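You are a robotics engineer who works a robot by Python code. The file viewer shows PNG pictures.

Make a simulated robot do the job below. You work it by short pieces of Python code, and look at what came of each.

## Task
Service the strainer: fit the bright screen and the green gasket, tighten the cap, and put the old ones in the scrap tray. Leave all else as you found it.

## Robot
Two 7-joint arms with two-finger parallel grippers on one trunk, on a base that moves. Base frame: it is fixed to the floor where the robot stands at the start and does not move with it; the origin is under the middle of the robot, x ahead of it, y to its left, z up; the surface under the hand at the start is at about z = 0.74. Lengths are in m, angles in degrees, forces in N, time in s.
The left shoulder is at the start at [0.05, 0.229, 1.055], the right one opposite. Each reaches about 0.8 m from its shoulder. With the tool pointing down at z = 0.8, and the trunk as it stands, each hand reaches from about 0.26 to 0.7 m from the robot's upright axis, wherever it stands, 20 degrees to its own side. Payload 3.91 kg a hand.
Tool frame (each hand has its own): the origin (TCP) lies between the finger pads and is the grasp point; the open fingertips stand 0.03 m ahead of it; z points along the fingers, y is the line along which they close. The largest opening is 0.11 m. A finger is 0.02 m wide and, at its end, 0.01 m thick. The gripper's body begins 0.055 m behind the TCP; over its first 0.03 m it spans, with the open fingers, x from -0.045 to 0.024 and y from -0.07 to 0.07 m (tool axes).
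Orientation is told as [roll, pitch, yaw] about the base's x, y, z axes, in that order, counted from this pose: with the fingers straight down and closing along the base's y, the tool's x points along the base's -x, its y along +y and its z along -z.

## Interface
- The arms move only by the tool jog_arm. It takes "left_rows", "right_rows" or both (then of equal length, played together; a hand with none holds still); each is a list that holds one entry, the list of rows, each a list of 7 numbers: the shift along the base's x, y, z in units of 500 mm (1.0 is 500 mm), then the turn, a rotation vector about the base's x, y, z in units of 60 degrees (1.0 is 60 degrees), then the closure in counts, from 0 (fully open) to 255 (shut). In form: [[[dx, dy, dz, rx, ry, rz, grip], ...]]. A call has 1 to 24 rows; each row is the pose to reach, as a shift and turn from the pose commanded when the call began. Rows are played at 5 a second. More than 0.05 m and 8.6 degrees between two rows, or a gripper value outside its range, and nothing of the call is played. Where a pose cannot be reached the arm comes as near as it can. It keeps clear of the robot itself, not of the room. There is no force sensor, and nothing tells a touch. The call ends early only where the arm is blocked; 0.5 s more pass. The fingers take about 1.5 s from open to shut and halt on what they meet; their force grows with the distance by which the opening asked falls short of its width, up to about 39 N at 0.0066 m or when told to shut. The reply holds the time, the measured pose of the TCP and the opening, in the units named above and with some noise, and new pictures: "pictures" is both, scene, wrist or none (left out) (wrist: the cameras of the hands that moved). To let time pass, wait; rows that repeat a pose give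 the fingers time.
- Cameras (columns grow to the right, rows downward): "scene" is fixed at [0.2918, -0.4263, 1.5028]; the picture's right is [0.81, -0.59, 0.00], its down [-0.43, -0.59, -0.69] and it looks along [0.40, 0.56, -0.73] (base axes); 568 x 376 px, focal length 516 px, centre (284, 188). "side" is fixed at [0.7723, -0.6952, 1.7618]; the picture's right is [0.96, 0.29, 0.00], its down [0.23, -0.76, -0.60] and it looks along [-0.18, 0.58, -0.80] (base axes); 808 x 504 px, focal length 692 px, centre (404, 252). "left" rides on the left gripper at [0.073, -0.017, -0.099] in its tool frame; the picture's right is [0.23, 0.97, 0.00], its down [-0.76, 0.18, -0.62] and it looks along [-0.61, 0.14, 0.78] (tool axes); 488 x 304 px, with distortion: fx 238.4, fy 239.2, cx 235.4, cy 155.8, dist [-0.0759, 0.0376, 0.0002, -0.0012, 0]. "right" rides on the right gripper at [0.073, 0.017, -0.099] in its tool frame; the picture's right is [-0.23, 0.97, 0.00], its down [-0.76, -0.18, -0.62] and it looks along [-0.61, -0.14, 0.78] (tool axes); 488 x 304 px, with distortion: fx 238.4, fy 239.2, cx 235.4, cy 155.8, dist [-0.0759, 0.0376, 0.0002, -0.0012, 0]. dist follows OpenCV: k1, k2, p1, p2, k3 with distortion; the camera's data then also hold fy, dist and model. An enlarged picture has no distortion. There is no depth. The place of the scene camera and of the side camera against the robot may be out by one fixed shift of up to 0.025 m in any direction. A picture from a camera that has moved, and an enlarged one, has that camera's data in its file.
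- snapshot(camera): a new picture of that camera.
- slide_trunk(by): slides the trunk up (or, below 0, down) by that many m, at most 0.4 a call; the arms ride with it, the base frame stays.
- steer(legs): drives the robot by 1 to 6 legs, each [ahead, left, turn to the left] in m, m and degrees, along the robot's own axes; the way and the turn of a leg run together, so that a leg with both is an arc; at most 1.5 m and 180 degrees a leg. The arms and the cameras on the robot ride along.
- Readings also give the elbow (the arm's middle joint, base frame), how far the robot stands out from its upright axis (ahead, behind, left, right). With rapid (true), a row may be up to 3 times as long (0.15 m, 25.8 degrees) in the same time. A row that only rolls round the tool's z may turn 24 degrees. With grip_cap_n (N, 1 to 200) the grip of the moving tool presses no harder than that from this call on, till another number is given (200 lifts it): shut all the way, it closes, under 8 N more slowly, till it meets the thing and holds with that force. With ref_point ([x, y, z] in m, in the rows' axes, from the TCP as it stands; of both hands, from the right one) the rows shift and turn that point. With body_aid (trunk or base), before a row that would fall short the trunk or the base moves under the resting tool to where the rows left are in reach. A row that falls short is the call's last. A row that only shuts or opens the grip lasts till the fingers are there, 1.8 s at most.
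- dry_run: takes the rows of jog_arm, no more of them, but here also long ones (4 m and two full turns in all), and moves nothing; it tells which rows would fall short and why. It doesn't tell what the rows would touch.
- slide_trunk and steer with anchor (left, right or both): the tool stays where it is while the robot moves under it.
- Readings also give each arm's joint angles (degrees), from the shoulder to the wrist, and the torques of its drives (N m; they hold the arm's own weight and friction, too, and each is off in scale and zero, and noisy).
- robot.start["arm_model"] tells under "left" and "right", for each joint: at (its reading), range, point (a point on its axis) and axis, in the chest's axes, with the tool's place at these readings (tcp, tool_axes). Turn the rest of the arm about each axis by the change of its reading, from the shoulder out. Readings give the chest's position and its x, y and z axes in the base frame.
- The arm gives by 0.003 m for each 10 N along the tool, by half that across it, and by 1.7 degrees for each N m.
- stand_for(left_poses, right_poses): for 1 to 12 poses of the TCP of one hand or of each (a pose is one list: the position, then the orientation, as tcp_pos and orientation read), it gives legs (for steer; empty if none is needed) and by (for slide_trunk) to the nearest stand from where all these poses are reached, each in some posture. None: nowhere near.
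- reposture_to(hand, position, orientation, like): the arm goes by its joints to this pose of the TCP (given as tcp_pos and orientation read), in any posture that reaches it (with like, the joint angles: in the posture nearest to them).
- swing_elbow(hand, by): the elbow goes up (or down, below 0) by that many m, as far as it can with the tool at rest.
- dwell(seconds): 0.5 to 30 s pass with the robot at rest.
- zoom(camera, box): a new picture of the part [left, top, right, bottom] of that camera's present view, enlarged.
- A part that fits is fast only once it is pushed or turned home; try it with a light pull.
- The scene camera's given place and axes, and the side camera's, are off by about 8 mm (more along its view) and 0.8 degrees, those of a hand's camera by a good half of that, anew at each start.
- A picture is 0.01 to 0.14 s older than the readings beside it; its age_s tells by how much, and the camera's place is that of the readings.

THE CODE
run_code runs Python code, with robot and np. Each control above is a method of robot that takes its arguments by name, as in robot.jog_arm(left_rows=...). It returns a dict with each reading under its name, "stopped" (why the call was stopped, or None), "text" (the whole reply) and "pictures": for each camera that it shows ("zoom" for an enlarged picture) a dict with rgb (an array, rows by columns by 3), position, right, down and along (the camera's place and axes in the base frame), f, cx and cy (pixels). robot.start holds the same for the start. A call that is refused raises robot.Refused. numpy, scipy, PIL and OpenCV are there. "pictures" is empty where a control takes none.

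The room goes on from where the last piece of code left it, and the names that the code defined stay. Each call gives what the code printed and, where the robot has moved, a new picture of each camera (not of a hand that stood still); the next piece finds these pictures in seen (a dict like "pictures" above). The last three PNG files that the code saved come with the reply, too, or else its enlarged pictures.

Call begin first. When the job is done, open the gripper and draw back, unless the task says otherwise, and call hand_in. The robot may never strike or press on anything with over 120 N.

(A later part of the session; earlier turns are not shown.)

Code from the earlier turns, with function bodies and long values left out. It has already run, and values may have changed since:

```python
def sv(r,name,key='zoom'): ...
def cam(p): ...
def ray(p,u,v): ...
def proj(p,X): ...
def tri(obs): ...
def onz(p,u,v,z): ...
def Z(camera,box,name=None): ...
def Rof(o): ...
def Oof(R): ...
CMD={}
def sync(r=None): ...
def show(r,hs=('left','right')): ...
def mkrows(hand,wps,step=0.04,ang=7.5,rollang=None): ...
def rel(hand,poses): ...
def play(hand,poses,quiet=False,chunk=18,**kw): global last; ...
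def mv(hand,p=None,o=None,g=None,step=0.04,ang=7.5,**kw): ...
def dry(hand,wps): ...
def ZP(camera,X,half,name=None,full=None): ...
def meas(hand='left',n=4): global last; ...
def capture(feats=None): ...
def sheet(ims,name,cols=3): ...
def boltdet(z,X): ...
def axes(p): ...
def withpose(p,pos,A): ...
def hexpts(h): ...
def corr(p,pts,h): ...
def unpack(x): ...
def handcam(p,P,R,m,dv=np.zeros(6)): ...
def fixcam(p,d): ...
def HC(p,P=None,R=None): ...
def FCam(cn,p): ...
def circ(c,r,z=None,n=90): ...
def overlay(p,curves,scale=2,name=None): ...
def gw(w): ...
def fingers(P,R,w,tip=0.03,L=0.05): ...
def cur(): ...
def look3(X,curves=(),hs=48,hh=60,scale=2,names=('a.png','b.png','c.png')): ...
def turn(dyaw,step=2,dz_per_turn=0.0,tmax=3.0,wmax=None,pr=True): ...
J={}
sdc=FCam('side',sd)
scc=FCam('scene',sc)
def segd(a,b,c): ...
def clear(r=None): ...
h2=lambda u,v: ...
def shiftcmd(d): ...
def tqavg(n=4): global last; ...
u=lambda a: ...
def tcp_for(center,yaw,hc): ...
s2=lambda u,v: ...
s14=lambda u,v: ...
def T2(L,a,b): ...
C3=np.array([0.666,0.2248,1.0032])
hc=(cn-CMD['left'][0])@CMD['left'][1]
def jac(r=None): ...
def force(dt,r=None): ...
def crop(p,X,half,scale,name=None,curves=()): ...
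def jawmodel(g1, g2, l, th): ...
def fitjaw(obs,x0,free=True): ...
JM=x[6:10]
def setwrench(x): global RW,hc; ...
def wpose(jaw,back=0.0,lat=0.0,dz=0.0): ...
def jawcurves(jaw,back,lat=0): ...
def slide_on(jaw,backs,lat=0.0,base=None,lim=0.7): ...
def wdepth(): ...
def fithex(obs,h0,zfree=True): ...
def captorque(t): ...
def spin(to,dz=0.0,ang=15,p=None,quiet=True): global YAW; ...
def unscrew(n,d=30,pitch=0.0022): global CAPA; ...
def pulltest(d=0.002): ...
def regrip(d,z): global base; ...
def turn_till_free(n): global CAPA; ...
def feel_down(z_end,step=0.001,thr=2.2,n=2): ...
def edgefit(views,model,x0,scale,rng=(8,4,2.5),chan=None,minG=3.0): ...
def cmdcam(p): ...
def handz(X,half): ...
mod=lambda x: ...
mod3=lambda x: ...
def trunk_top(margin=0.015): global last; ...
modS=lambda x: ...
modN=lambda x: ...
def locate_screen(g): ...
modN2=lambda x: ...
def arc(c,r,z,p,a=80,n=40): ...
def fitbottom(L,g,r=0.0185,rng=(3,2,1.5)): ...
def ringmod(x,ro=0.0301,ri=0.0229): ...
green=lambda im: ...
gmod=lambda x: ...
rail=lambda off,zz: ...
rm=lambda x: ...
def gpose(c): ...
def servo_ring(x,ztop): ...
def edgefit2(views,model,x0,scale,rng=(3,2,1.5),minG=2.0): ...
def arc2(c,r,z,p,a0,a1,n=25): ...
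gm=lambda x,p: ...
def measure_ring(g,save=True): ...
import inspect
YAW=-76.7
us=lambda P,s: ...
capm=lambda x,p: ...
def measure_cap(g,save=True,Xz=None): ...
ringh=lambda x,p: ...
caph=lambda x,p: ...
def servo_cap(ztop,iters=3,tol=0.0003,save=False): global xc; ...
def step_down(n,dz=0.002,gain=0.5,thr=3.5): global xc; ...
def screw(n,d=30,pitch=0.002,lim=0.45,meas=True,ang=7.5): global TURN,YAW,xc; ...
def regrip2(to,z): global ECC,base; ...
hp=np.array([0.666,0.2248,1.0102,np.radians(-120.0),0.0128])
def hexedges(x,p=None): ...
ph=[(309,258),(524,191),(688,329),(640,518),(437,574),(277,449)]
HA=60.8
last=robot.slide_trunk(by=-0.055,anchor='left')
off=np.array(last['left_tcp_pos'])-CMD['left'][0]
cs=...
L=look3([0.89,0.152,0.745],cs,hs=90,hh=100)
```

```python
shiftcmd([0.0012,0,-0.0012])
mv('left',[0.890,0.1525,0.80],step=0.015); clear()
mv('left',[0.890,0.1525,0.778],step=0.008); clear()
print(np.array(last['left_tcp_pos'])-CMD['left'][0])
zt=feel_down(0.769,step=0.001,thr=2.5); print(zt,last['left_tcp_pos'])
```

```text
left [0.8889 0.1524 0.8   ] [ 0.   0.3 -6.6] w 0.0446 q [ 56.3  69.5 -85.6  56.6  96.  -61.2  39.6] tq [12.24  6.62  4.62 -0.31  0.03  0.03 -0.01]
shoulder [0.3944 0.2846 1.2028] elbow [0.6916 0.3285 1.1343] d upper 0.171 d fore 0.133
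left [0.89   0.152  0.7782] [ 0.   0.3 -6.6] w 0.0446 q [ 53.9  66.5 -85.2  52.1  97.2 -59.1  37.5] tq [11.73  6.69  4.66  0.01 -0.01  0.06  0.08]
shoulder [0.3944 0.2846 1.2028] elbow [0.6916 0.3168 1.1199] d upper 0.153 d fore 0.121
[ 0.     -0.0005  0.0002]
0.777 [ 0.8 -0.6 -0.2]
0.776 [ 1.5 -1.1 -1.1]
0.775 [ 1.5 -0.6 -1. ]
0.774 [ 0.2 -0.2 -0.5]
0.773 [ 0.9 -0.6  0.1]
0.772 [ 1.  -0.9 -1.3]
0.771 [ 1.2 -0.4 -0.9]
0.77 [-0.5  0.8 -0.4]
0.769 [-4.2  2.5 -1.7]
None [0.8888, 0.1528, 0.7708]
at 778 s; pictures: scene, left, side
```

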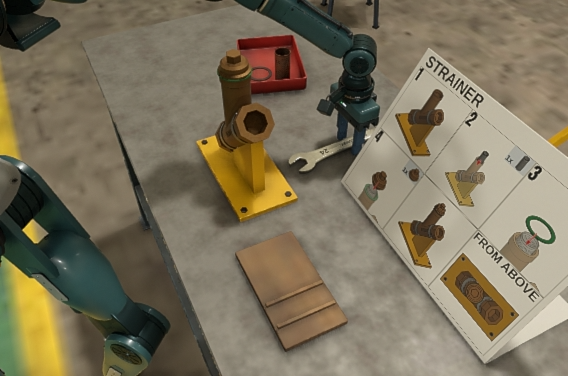

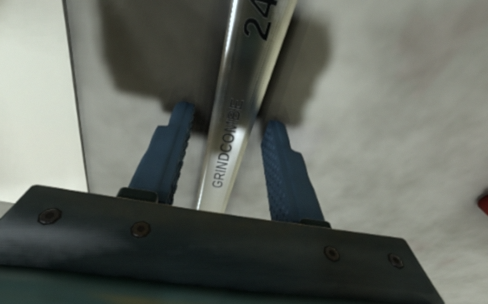

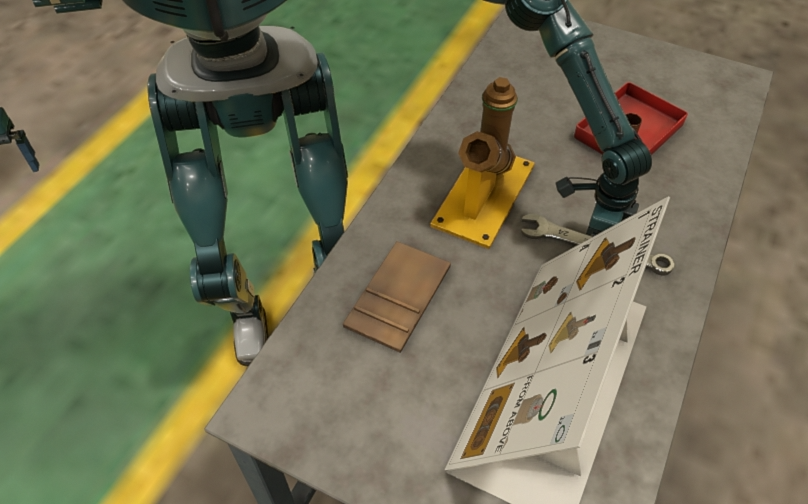

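```python
mv('left',[0.890,0.1525,0.7712],quiet=True)
mv('left',g=255,grip_cap_n=200)
WPICK=CMD['left'][0].copy()
mv('left',[0.890,0.154,0.79],step=0.008)
mv('left',[0.890,0.160,0.85],step=0.02)
mv('left',[0.885,0.20,0.96],step=0.025)
mv('left',[0.875,0.24,1.04],step=0.025); clear()
p,R=wpose(HA,0.06); print(p,Oof(R))
r=dry('left',[(p+[0,0,0.02],R),(p,R),wpose(HA,0.0),wpose(HA-20,0.0),wpose(HA-40,0)])
```

```text
left [0.8899 0.1535 0.7697] [ 0.   0.3 -6.6] w 0.0245 q [ 53.   65.8 -85.   51.   97.5 -58.4  36.9] tq [12.29  7.09  4.29 -0.83  0.07 -0.06  0.03]
left [0.8896 0.1537 0.7898] [ 0.   0.2 -6.6] w 0.0245 q [ 54.5  68.6 -84.6  55.   96.1 -60.2  38.7] tq [13.43  7.37  5.71 -0.07  0.06 -0.21  0.05]
left [0.89   0.1612 0.8502] [ 0.   0.3 -6.6] w 0.0245 q [ 59.1  75.9 -82.   64.5  93.1 -67.1  42. ] tq [12.15  6.32  6.5  -0.65  0.08  0.   -0.05]
left [0.8846 0.2    0.9593] [ 0.   0.3 -6.6] w 0.0245 q [ 65.6  88.9 -74.8  77.5  91.7 -81.1  42.9] tq [ 9.23  4.98  7.39 -0.46  0.01 -0.05 -0.06]
left [0.8748 0.2389 1.0405] [ 0.   0.2 -6.6] w 0.0245 q [ 69.7  97.  -67.5  83.   92.2 -92.8  41.1] tq [ 6.88  4.15  7.49  0.17  0.   -0.18 -0.01]
shoulder [0.3946 0.2846 1.2028] elbow [0.6575 0.447  1.2167] d upper 0.287 d fore 0.272
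[0.778  0.3657 1.028 ] [ 0.0889  0.9591 44.8963]
every row is in reach
at 784 s; pictures: scene, left, side
```

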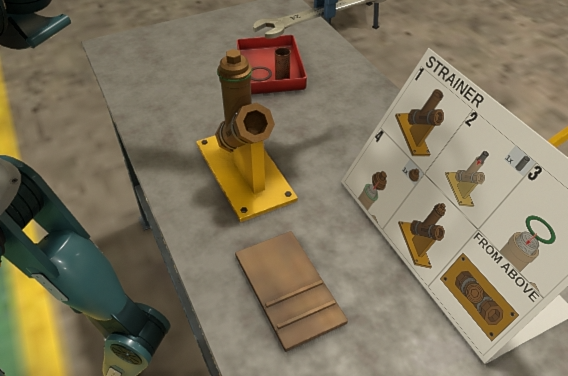

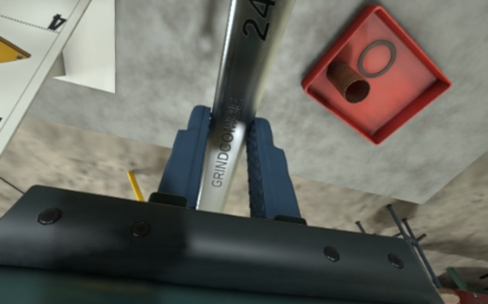

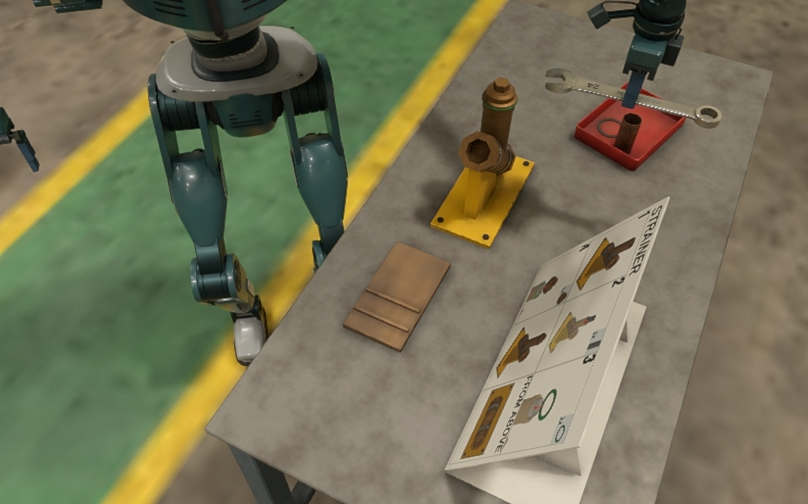

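```python
for jw in (12,24,36,48,HA):
    mv('left',*wpose(jw,0.075,0,0.015),step=0.025,ang=6,quiet=True)
mv('left',*wpose(HA,0.05,0,0.0),step=0.01); tqavg(1); clear()
print(np.array(last['left_tcp_pos'])-CMD['left'][0])
L=look3(C3+0.035*u(HA),jawcurves(HA,0.05)+[hexpts([0.666,0.2248,1.0103,np.radians(HA),0.0128])],hs=42,hh=90)
```

```text
left [0.7731 0.3577 1.028 ] [ 0.2  0.9 44.6] w 0.0245 q [ 70.4 126.6 -79.5 108.6 100.1 -81.4  88. ] tq [-1.98  3.98  7.45 -0.17  0.21 -0.02  0.05]
shoulder [0.3946 0.2856 1.1998] elbow [0.5472 0.5494 1.2579] d upper 0.34 d fore 0.279
[-0.0001  0.0006  0.0002]
left not in view
at 790 s; pictures: scene, left, side, a.png, b.png
```

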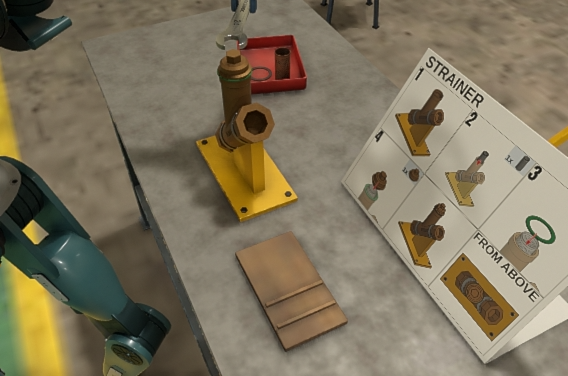

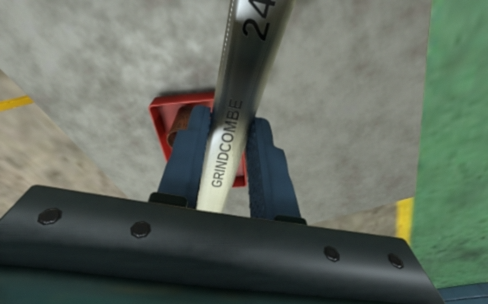

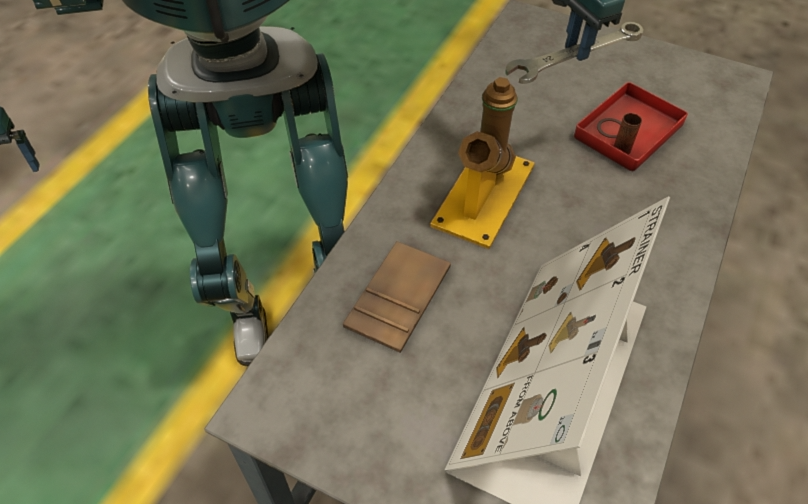

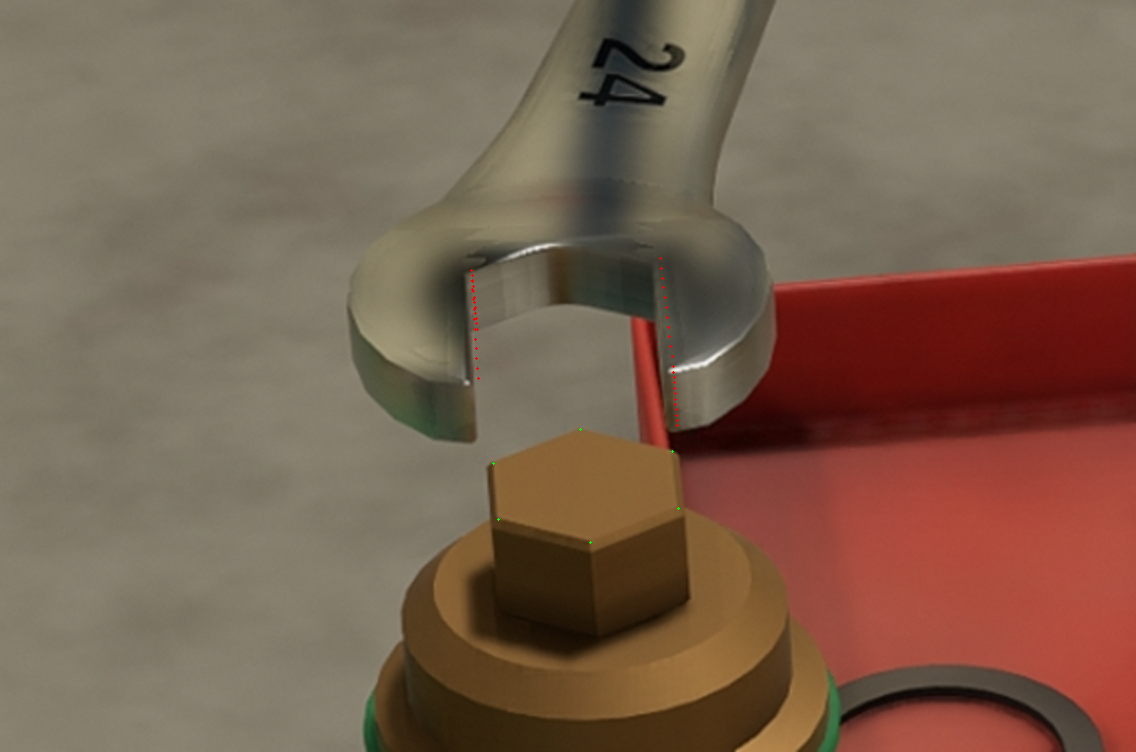

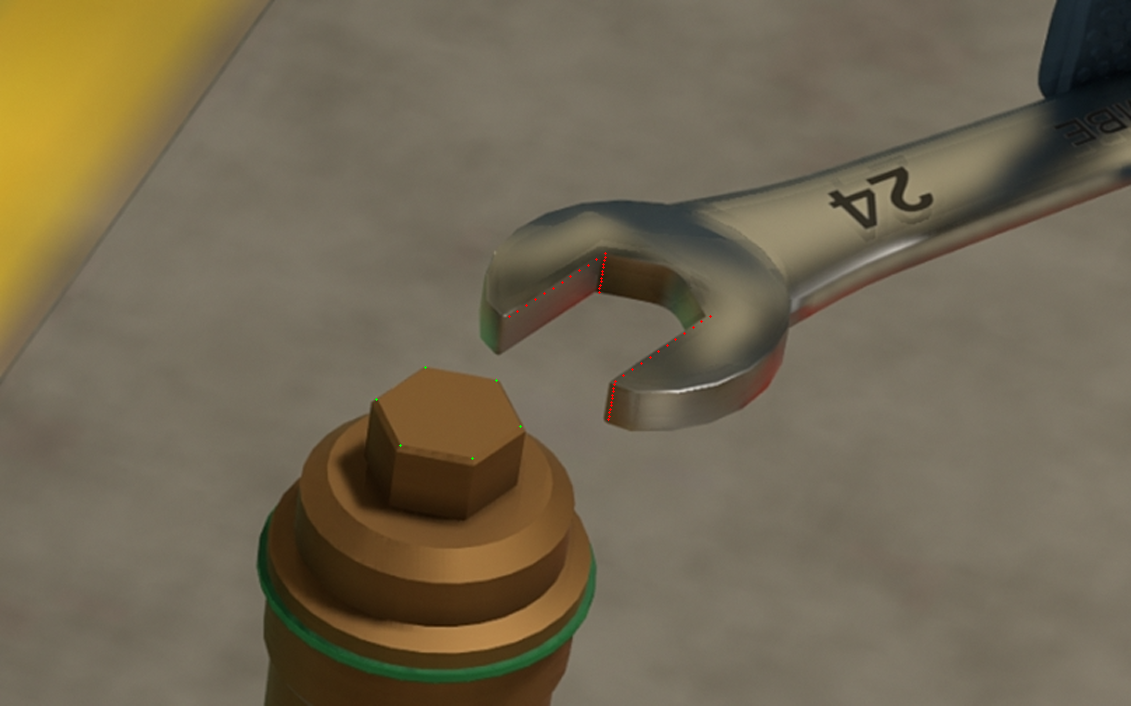

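```python
lat=-0.0007
mv('left',*wpose(HA,0.038,lat),step=0.004,quiet=True)
mv('left',*wpose(HA,0.030,lat),step=0.003,quiet=True); wb=tqavg(4)
L=look3(C3+0.015*u(HA),jawcurves(HA,0.03)+[hexpts([0.666,0.2248,1.0103,np.radians(HA),0.0128])],hs=30,hh=90)
```

```text
left not in view
at 794 s; pictures: scene, left, side, a.png, b.png
```

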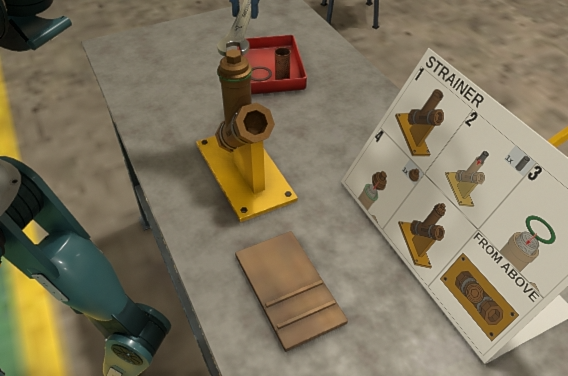

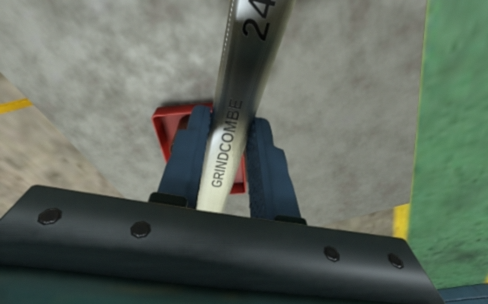

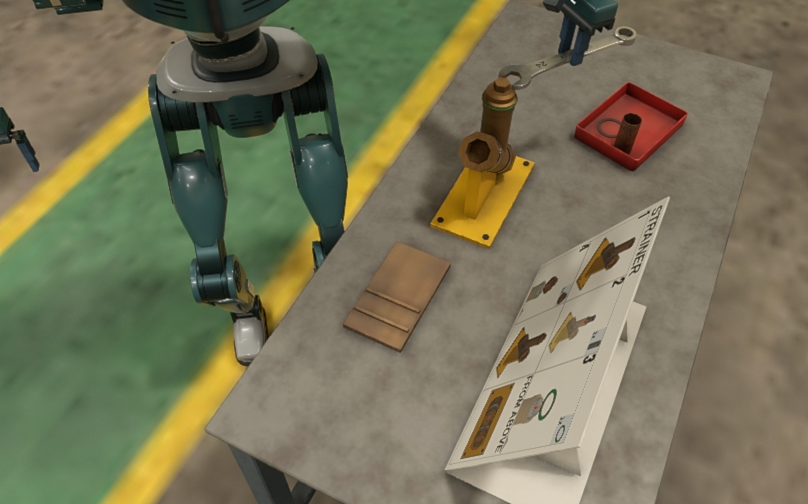

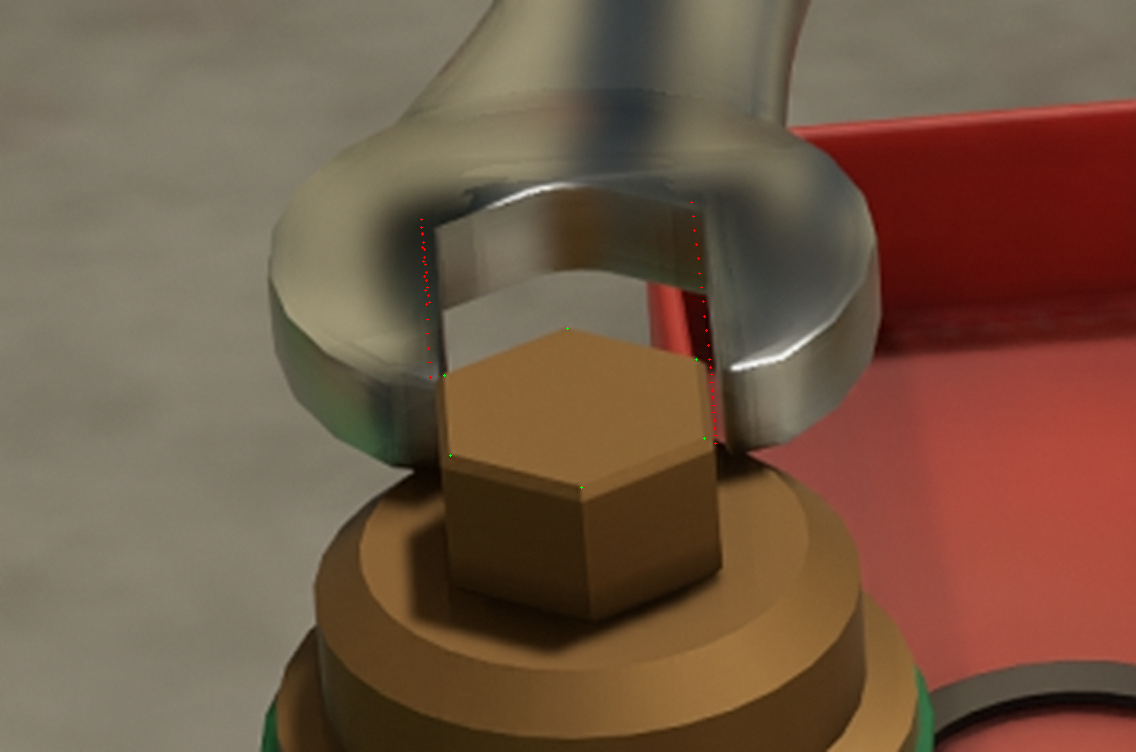

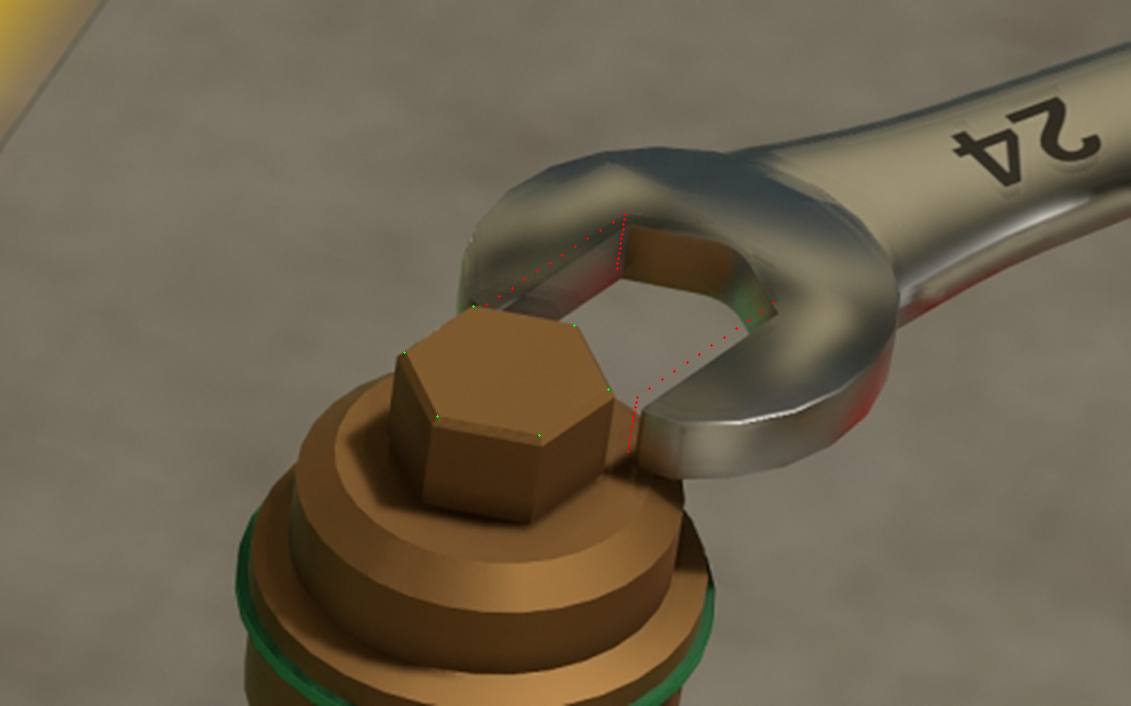

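```python
lat=0.0004; DZ=0.0008
mv('left',*wpose(HA,0.028,lat,DZ),step=0.003,quiet=True); wb=tqavg(4)
L=look3(C3+0.015*u(HA),jawcurves(HA,0.028)+[hexpts([0.666,0.2248,1.0103,np.radians(HA),0.0128])],hs=30,hh=90)
```

```text
left not in view
at 796 s; pictures: scene, side, a.png, b.png
```

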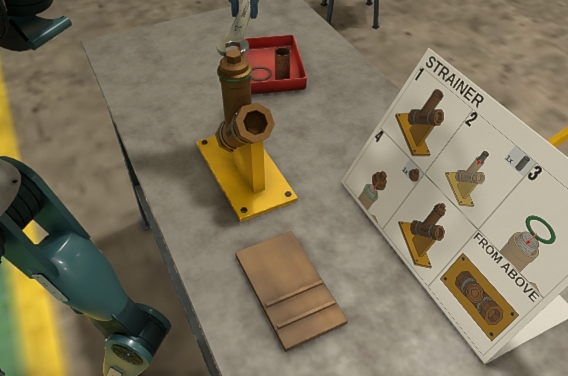

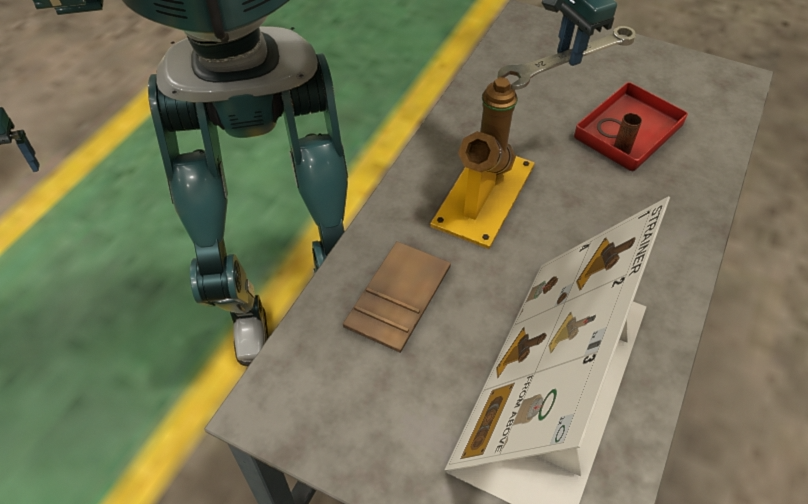

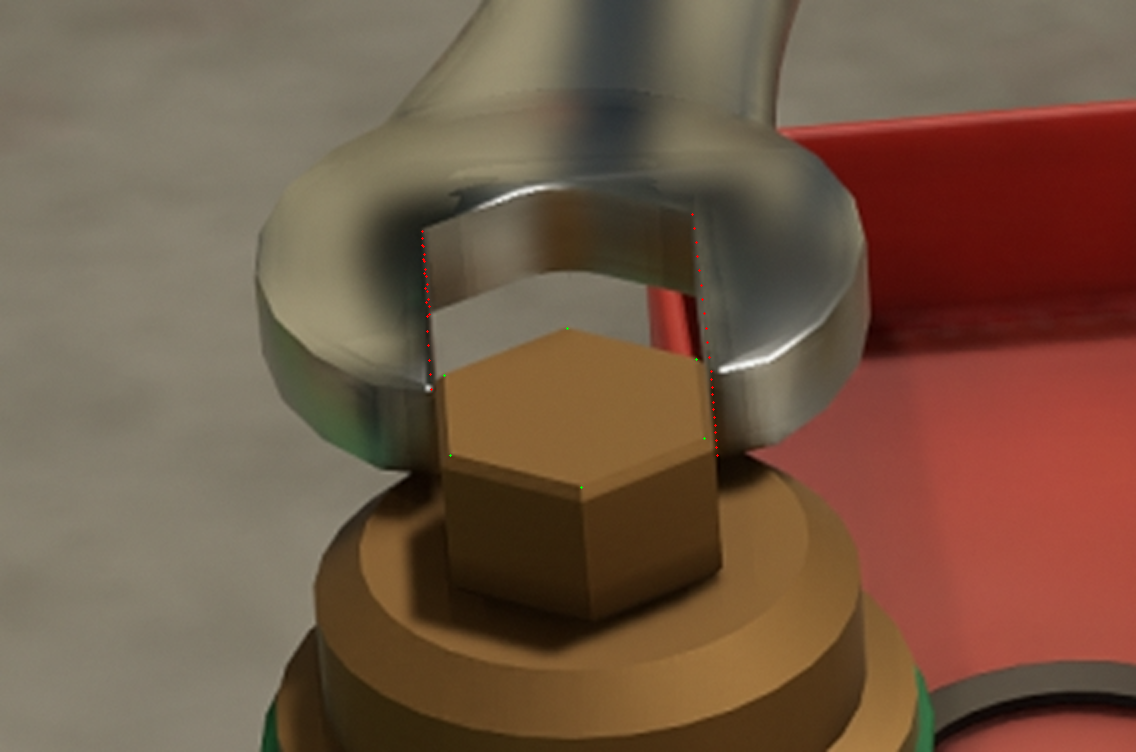

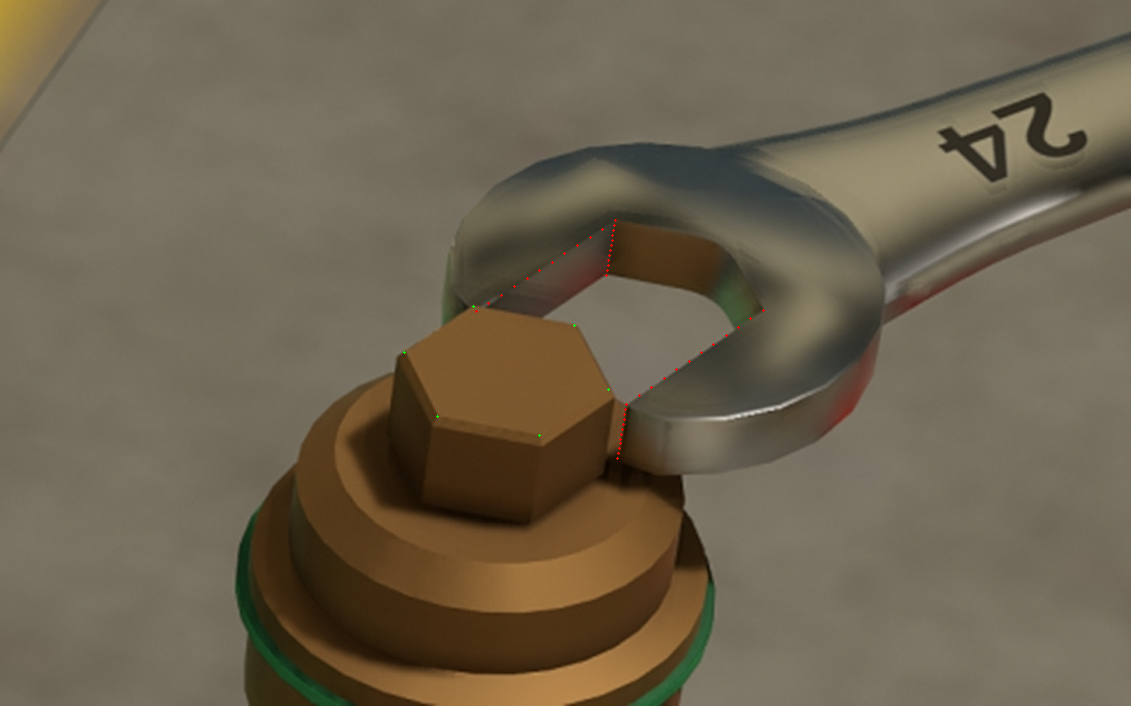

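```python
C3o=C3.copy(); C3=C3o+[0,0,DZ]
b,lat=slide_on(HA,np.arange(0.026,0.0015,-0.002),lat=lat,base=wb)
C3=C3o.copy()
L=look3(C3+0.008*u(HA),jawcurves(HA,b),hs=34,hh=90)
```

```text
0.026 0.0004 [ 0.22 -0.1   0.17 -0.01 -0.    0.02 -0.02] [ 0.3 -0.3  0.5]
0.024 0.0004 [ 0.19  0.08 -0.01  0.14  0.04 -0.04  0.02] [-0.8  0.1  0.2]
0.022 0.0004 [ 0.26  0.18 -0.05  0.09  0.04 -0.02  0.  ] [-0.8  0.4  0.2]
0.02 0.0004 [ 0.29 -0.08 -0.33  0.08  0.02 -0.01 -0.02] [-0.3  0.2 -0.8]
0.018 0.0004 [ 0.31  0.06 -0.21  0.05  0.01 -0.06 -0.02] [-0.4  0.4 -0.2]
0.016 0.0004 [ 0.15 -0.21 -0.12  0.44  0.08 -0.08 -0.03] [-1.3 -0.5 -0.1]
0.014 0.0004 [ 0.73 -0.19  0.04 -0.22  0.02  0.18  0.11] [ 0.9 -0.5  0. ]
0.012 0.0007 [ 0.6  -0.19  0.05  0.    0.03 -0.05  0.02] [ 0.2 -0.5  0.6]
0.01 0.0007 [ 0.61 -0.19 -0.15  0.16  0.03 -0.04 -0.01] [-0.4 -0.3  0. ]
0.008 0.0007 [ 0.7  -0.12  0.07  0.    0.07 -0.05  0.02] [ 0.1 -0.3  0.9]
0.006 0.0007 [ 0.4  -0.32 -0.37  1.03  0.16 -0.29 -0.12] [-3.2 -0.5  0. ]
0.004 0.0004 [ 0.48 -0.3  -0.23  0.6   0.13 -0.22 -0.09] [-1.6 -0.5  0.3]
0.002 0.0004 [ 0.11 -0.55 -0.21  0.21  0.09 -0.16 -0.02] [ 0.3 -1.2 -0.2]
left not in view
at 816 s; pictures: scene, left, side, a.png, b.png
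```

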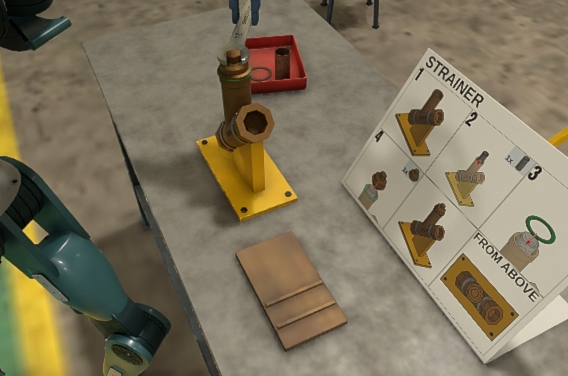

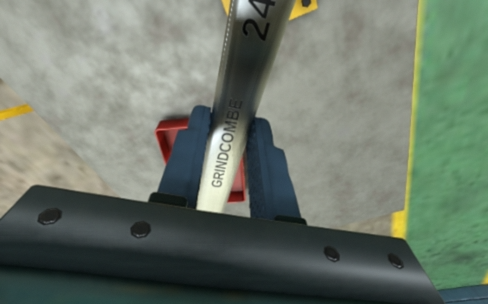

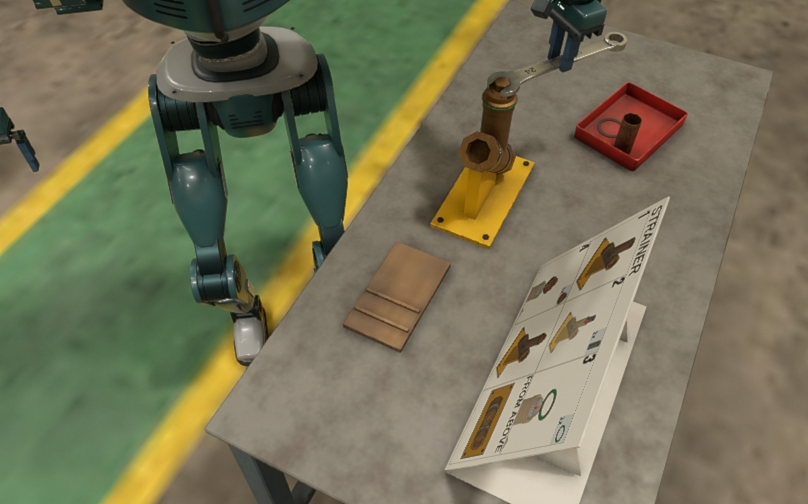

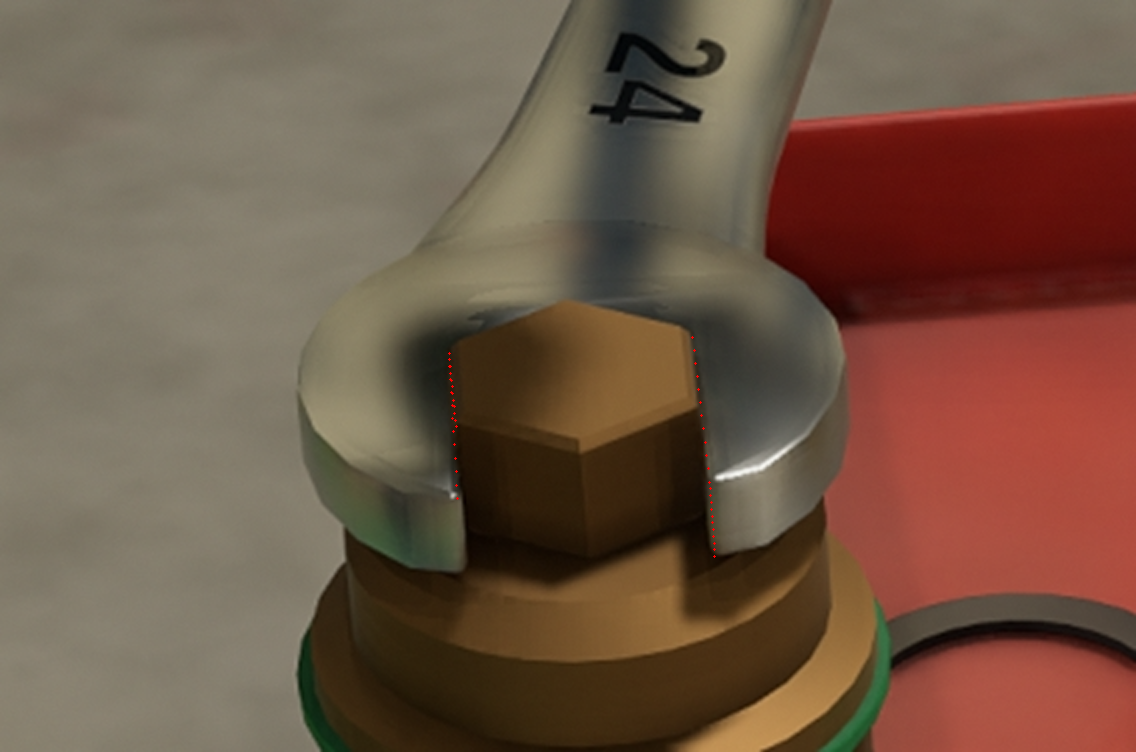

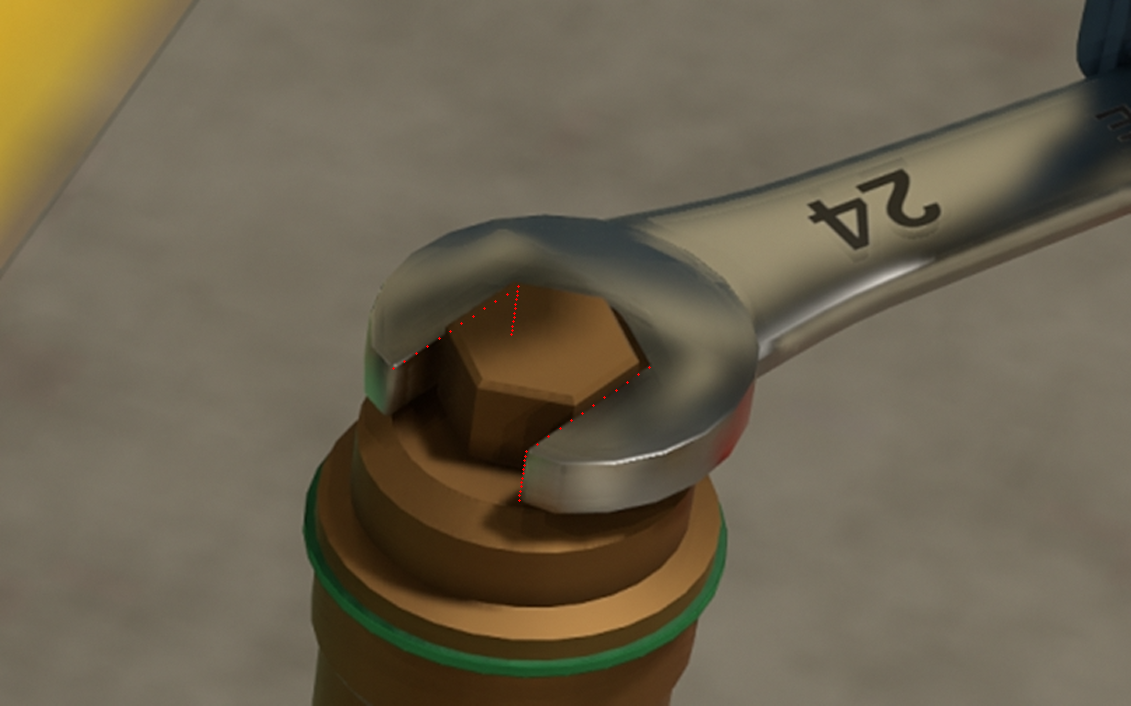

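```python
def hexangle(g,save=False):
    zs=FCam('scene',ZP('scene',[0.666,0.2248,1.005],30,full=scc)); zd=FCam('side',ZP('side',[0.666,0.2248,1.005],42,full=sdc))
    m=lambda x,p=None:hexedges([0.666,0.2249,1.0104,x[0]])
    x,e,n=edgefit2([zs,zd],m,[g],1,rng=(2,1.5,1.2))
    if save: overlay(zs,m(x),2,'a.png'); overlay(zd,m(x),1.4,'b.png')
    return round(float(x[0]),1),e,n
mv('left',*wpose(HA,0.0012,lat,DZ),quiet=True)
jw=HA; ha=HA
def tighten(n,d=2.0,lim=1.3):
    global jw,ha
    for i in range(n):
        jw-=d; r=mv('left',*wpose(jw,0.0012,lat,DZ),ang=1.0,step=0.003,quiet=True); t=tqavg(3)-wb
        a=hexangle(ha-d*0.6,save=(i==n-1)); ha=a[0]; ct=captorque(t)
        print('jaw',round(jw,1),'handyaw',last['left_orientation'][2],'hex',a,'T',ct,t.round(2),last['left_width'],r['stopped'])
        if abs(ct[0])>lim or last['left_width']>0.0256: print('limit'); hexangle(ha,True); break
tighten(10)
```

```text
jaw 58.8 handyaw 43.1 hex (60.2, 0.2, 128) T (np.float64(-0.08), np.float64(-0.1), array([-1.5, -0.9])) [ 1.09 -1.23 -0.27  1.41  0.36 -0.04 -0.13] 0.0245 None
jaw 56.8 handyaw 41.1 hex (58.3, 0.21, 116) T (np.float64(-0.11), np.float64(-0.26), array([ 0.7, -0.1])) [ 1.37 -0.27 -0.06 -0.51 -0.11  0.1  -0.05] 0.0245 None
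jaw 54.8 handyaw 39.1 hex (56.2, 0.25, 107) T (np.float64(-0.12), np.float64(0.07), array([-0.6,  0.1])) [ 1.64 -0.15 -0.19  0.8   0.07 -0.1  -0.18] 0.0245 None
jaw 52.8 handyaw 37.0 hex (54.4, 0.38, 112) T (np.float64(-0.23), np.float64(-0.16), array([ 0.4, -1.2])) [ 1.85 -0.63  0.05  0.4   0.08  0.25 -0.09] 0.0245 None
jaw 50.8 handyaw 35.0 hex (52.1, 0.21, 102) T (np.float64(-0.18), np.float64(0.0), array([-1.2, -1. ])) [ 2.06 -1.04 -0.14  1.77  0.31  0.03 -0.16] 0.0245 None
jaw 48.8 handyaw 32.9 hex (50.1, 0.21, 110) T (np.float64(-0.27), np.float64(-0.34), array([-1. , -1.4])) [ 2.15 -1.61  0.15  1.62  0.32  0.12 -0.2 ] 0.0245 None
jaw 46.8 handyaw 31.0 hex (48.1, 0.26, 108) T (np.float64(-0.25), np.float64(-0.21), array([-1.9, -1.1])) [ 2.34 -1.64 -0.06  2.33  0.45 -0.04 -0.26] 0.0245 None
jaw 44.8 handyaw 29.0 hex (46.7, 0.39, 119) T (np.float64(-0.28), np.float64(-0.23), array([-1. , -1.3])) [ 2.69 -1.33  0.09  1.68  0.31  0.11 -0.2 ] 0.0245 None
jaw 42.8 handyaw 26.9 hex (44.7, 0.4, 119) T (np.float64(-0.3), np.float64(-0.33), array([-0.5, -1.4])) [ 2.97 -1.52  0.33  1.68  0.23  0.18 -0.19] 0.0245 None
jaw 40.8 handyaw 24.9 hex (42.6, 0.4, 115) T (np.float64(-0.28), np.float64(-0.27), array([-1.2, -1.1])) [ 2.93 -1.38  0.09  1.82  0.33  0.06 -0.22] 0.0245 None
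at 838 s; pictures: scene, left, side, a.png, b.png
```

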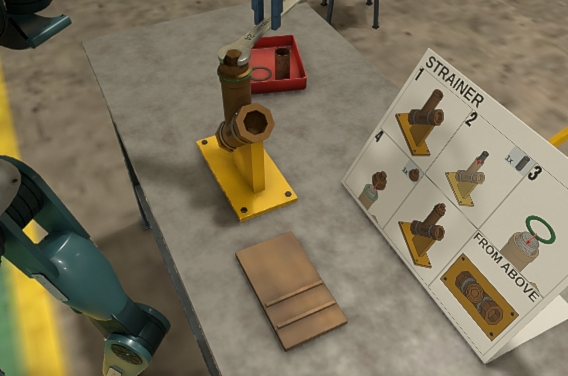

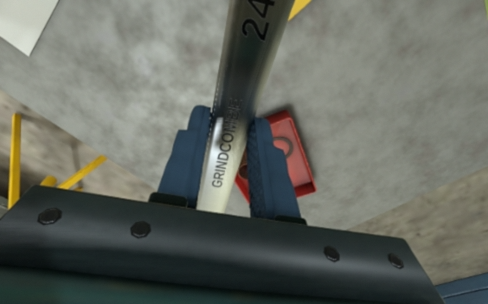

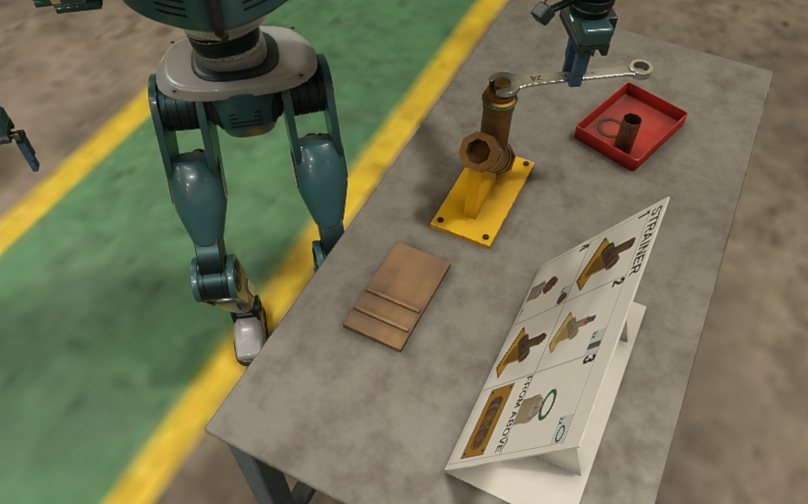

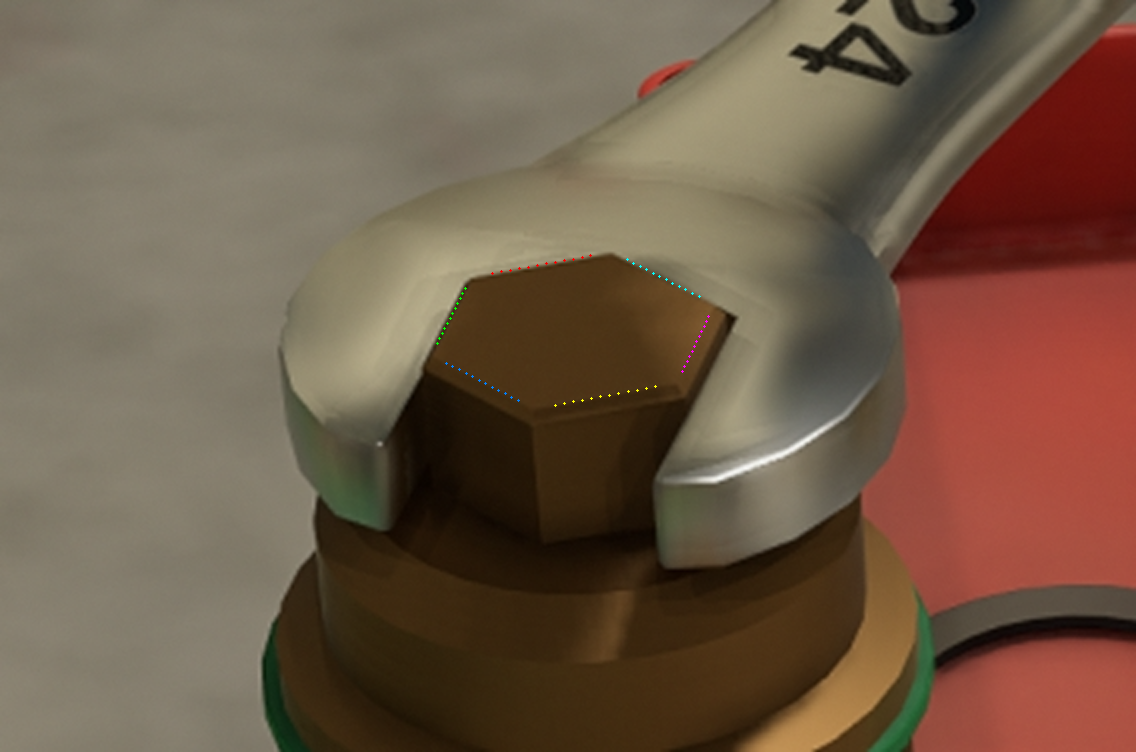

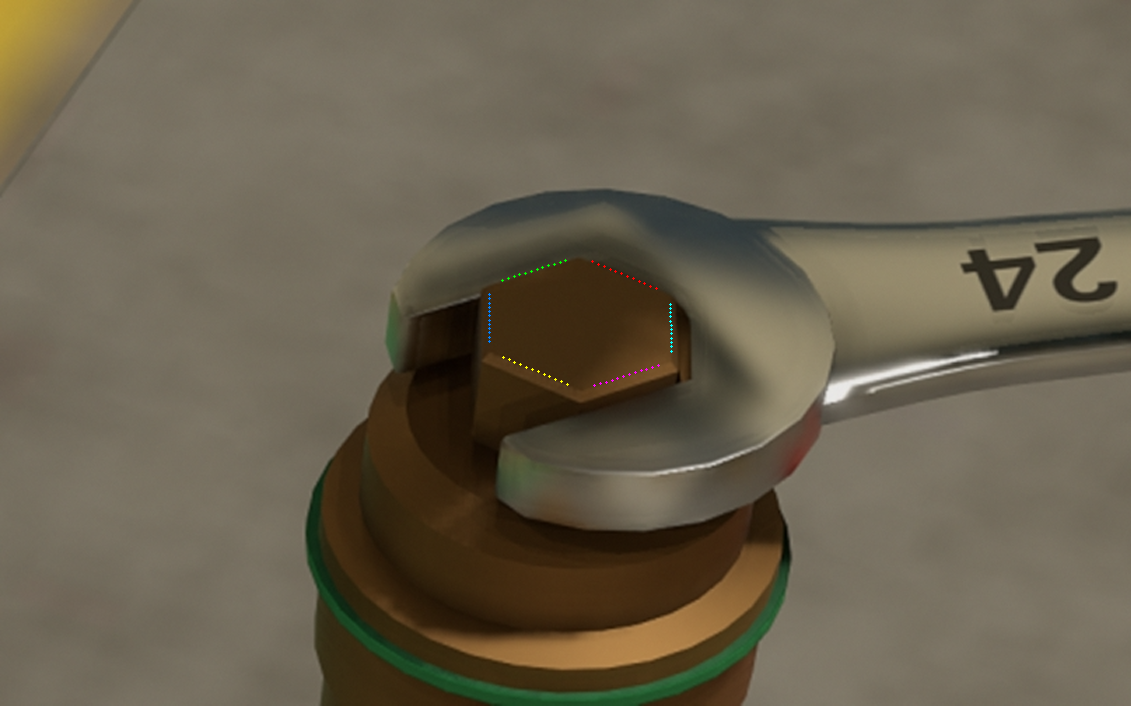

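```python
tighten(10,d=2.0,lim=1.1)
```

```text
jaw 38.8 handyaw 22.9 hex (41.0, 0.42, 116) T (np.float64(-0.32), np.float64(-0.34), array([-1.2, -1.9])) [ 3.4  -1.74  0.26  2.03  0.42  0.2  -0.16] 0.0245 None
jaw 36.8 handyaw 20.9 hex (38.9, 0.42, 124) T (np.float64(-0.33), np.float64(-0.37), array([-1., -2.])) [ 3.56 -1.72  0.45  1.94  0.4   0.25 -0.15] 0.0245 None
jaw 34.8 handyaw 19.1 hex (36.7, 0.45, 118) T (np.float64(-0.47), np.float64(-0.56), array([-0.3, -1.7])) [ 4.09 -1.56  0.6   1.5   0.22  0.26 -0.29] 0.0245 None
jaw 32.8 handyaw 16.8 hex (34.7, 0.4, 119) T (np.float64(-0.35), np.float64(-0.4), array([-0.2, -1.2])) [ 4.09 -1.13  0.45  1.23  0.16  0.19 -0.22] 0.0245 None
jaw 30.8 handyaw 14.9 hex (32.7, 0.4, 116) T (np.float64(-0.46), np.float64(-0.4), array([ 0.1, -2.2])) [ 4.68 -1.38  0.51  1.68  0.2   0.41 -0.2 ] 0.0245 None
jaw 28.8 handyaw 13.0 hex (30.9, 0.39, 124) T (np.float64(-0.49), np.float64(-0.52), array([ 0.2, -2.5])) [ 5.01 -1.72  0.52  1.74  0.24  0.49 -0.19] 0.0245 None
jaw 26.8 handyaw 11.2 hex (29.4, 0.41, 127) T (np.float64(-0.51), np.float64(-0.47), array([-0.2, -2.3])) [ 5.11 -1.46  0.52  1.87  0.28  0.39 -0.24] 0.0244 None
jaw 24.8 handyaw 9.1 hex (27.9, 0.4, 129) T (np.float64(-0.7), np.float64(-0.74), array([ 1. , -3.9])) [ 5.88 -1.99  1.    1.5   0.23  0.83 -0.2 ] 0.0249 None
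jaw 22.8 handyaw 7.1 hex (25.7, 0.4, 126) T (np.float64(-0.72), np.float64(-0.7), array([ 0. , -4.1])) [ 5.87 -2.23  0.72  2.34  0.42  0.77 -0.23] 0.0249 None
jaw 20.8 handyaw 5.2 hex (23.8, 0.6, 128) T (np.float64(-0.77), np.float64(-0.45), array([-0.1, -4.2])) [ 6.49 -1.45  0.52  2.24  0.46  0.76 -0.26] 0.0249 None
at 861 s; pictures: scene, left, side, a.png, b.png
```

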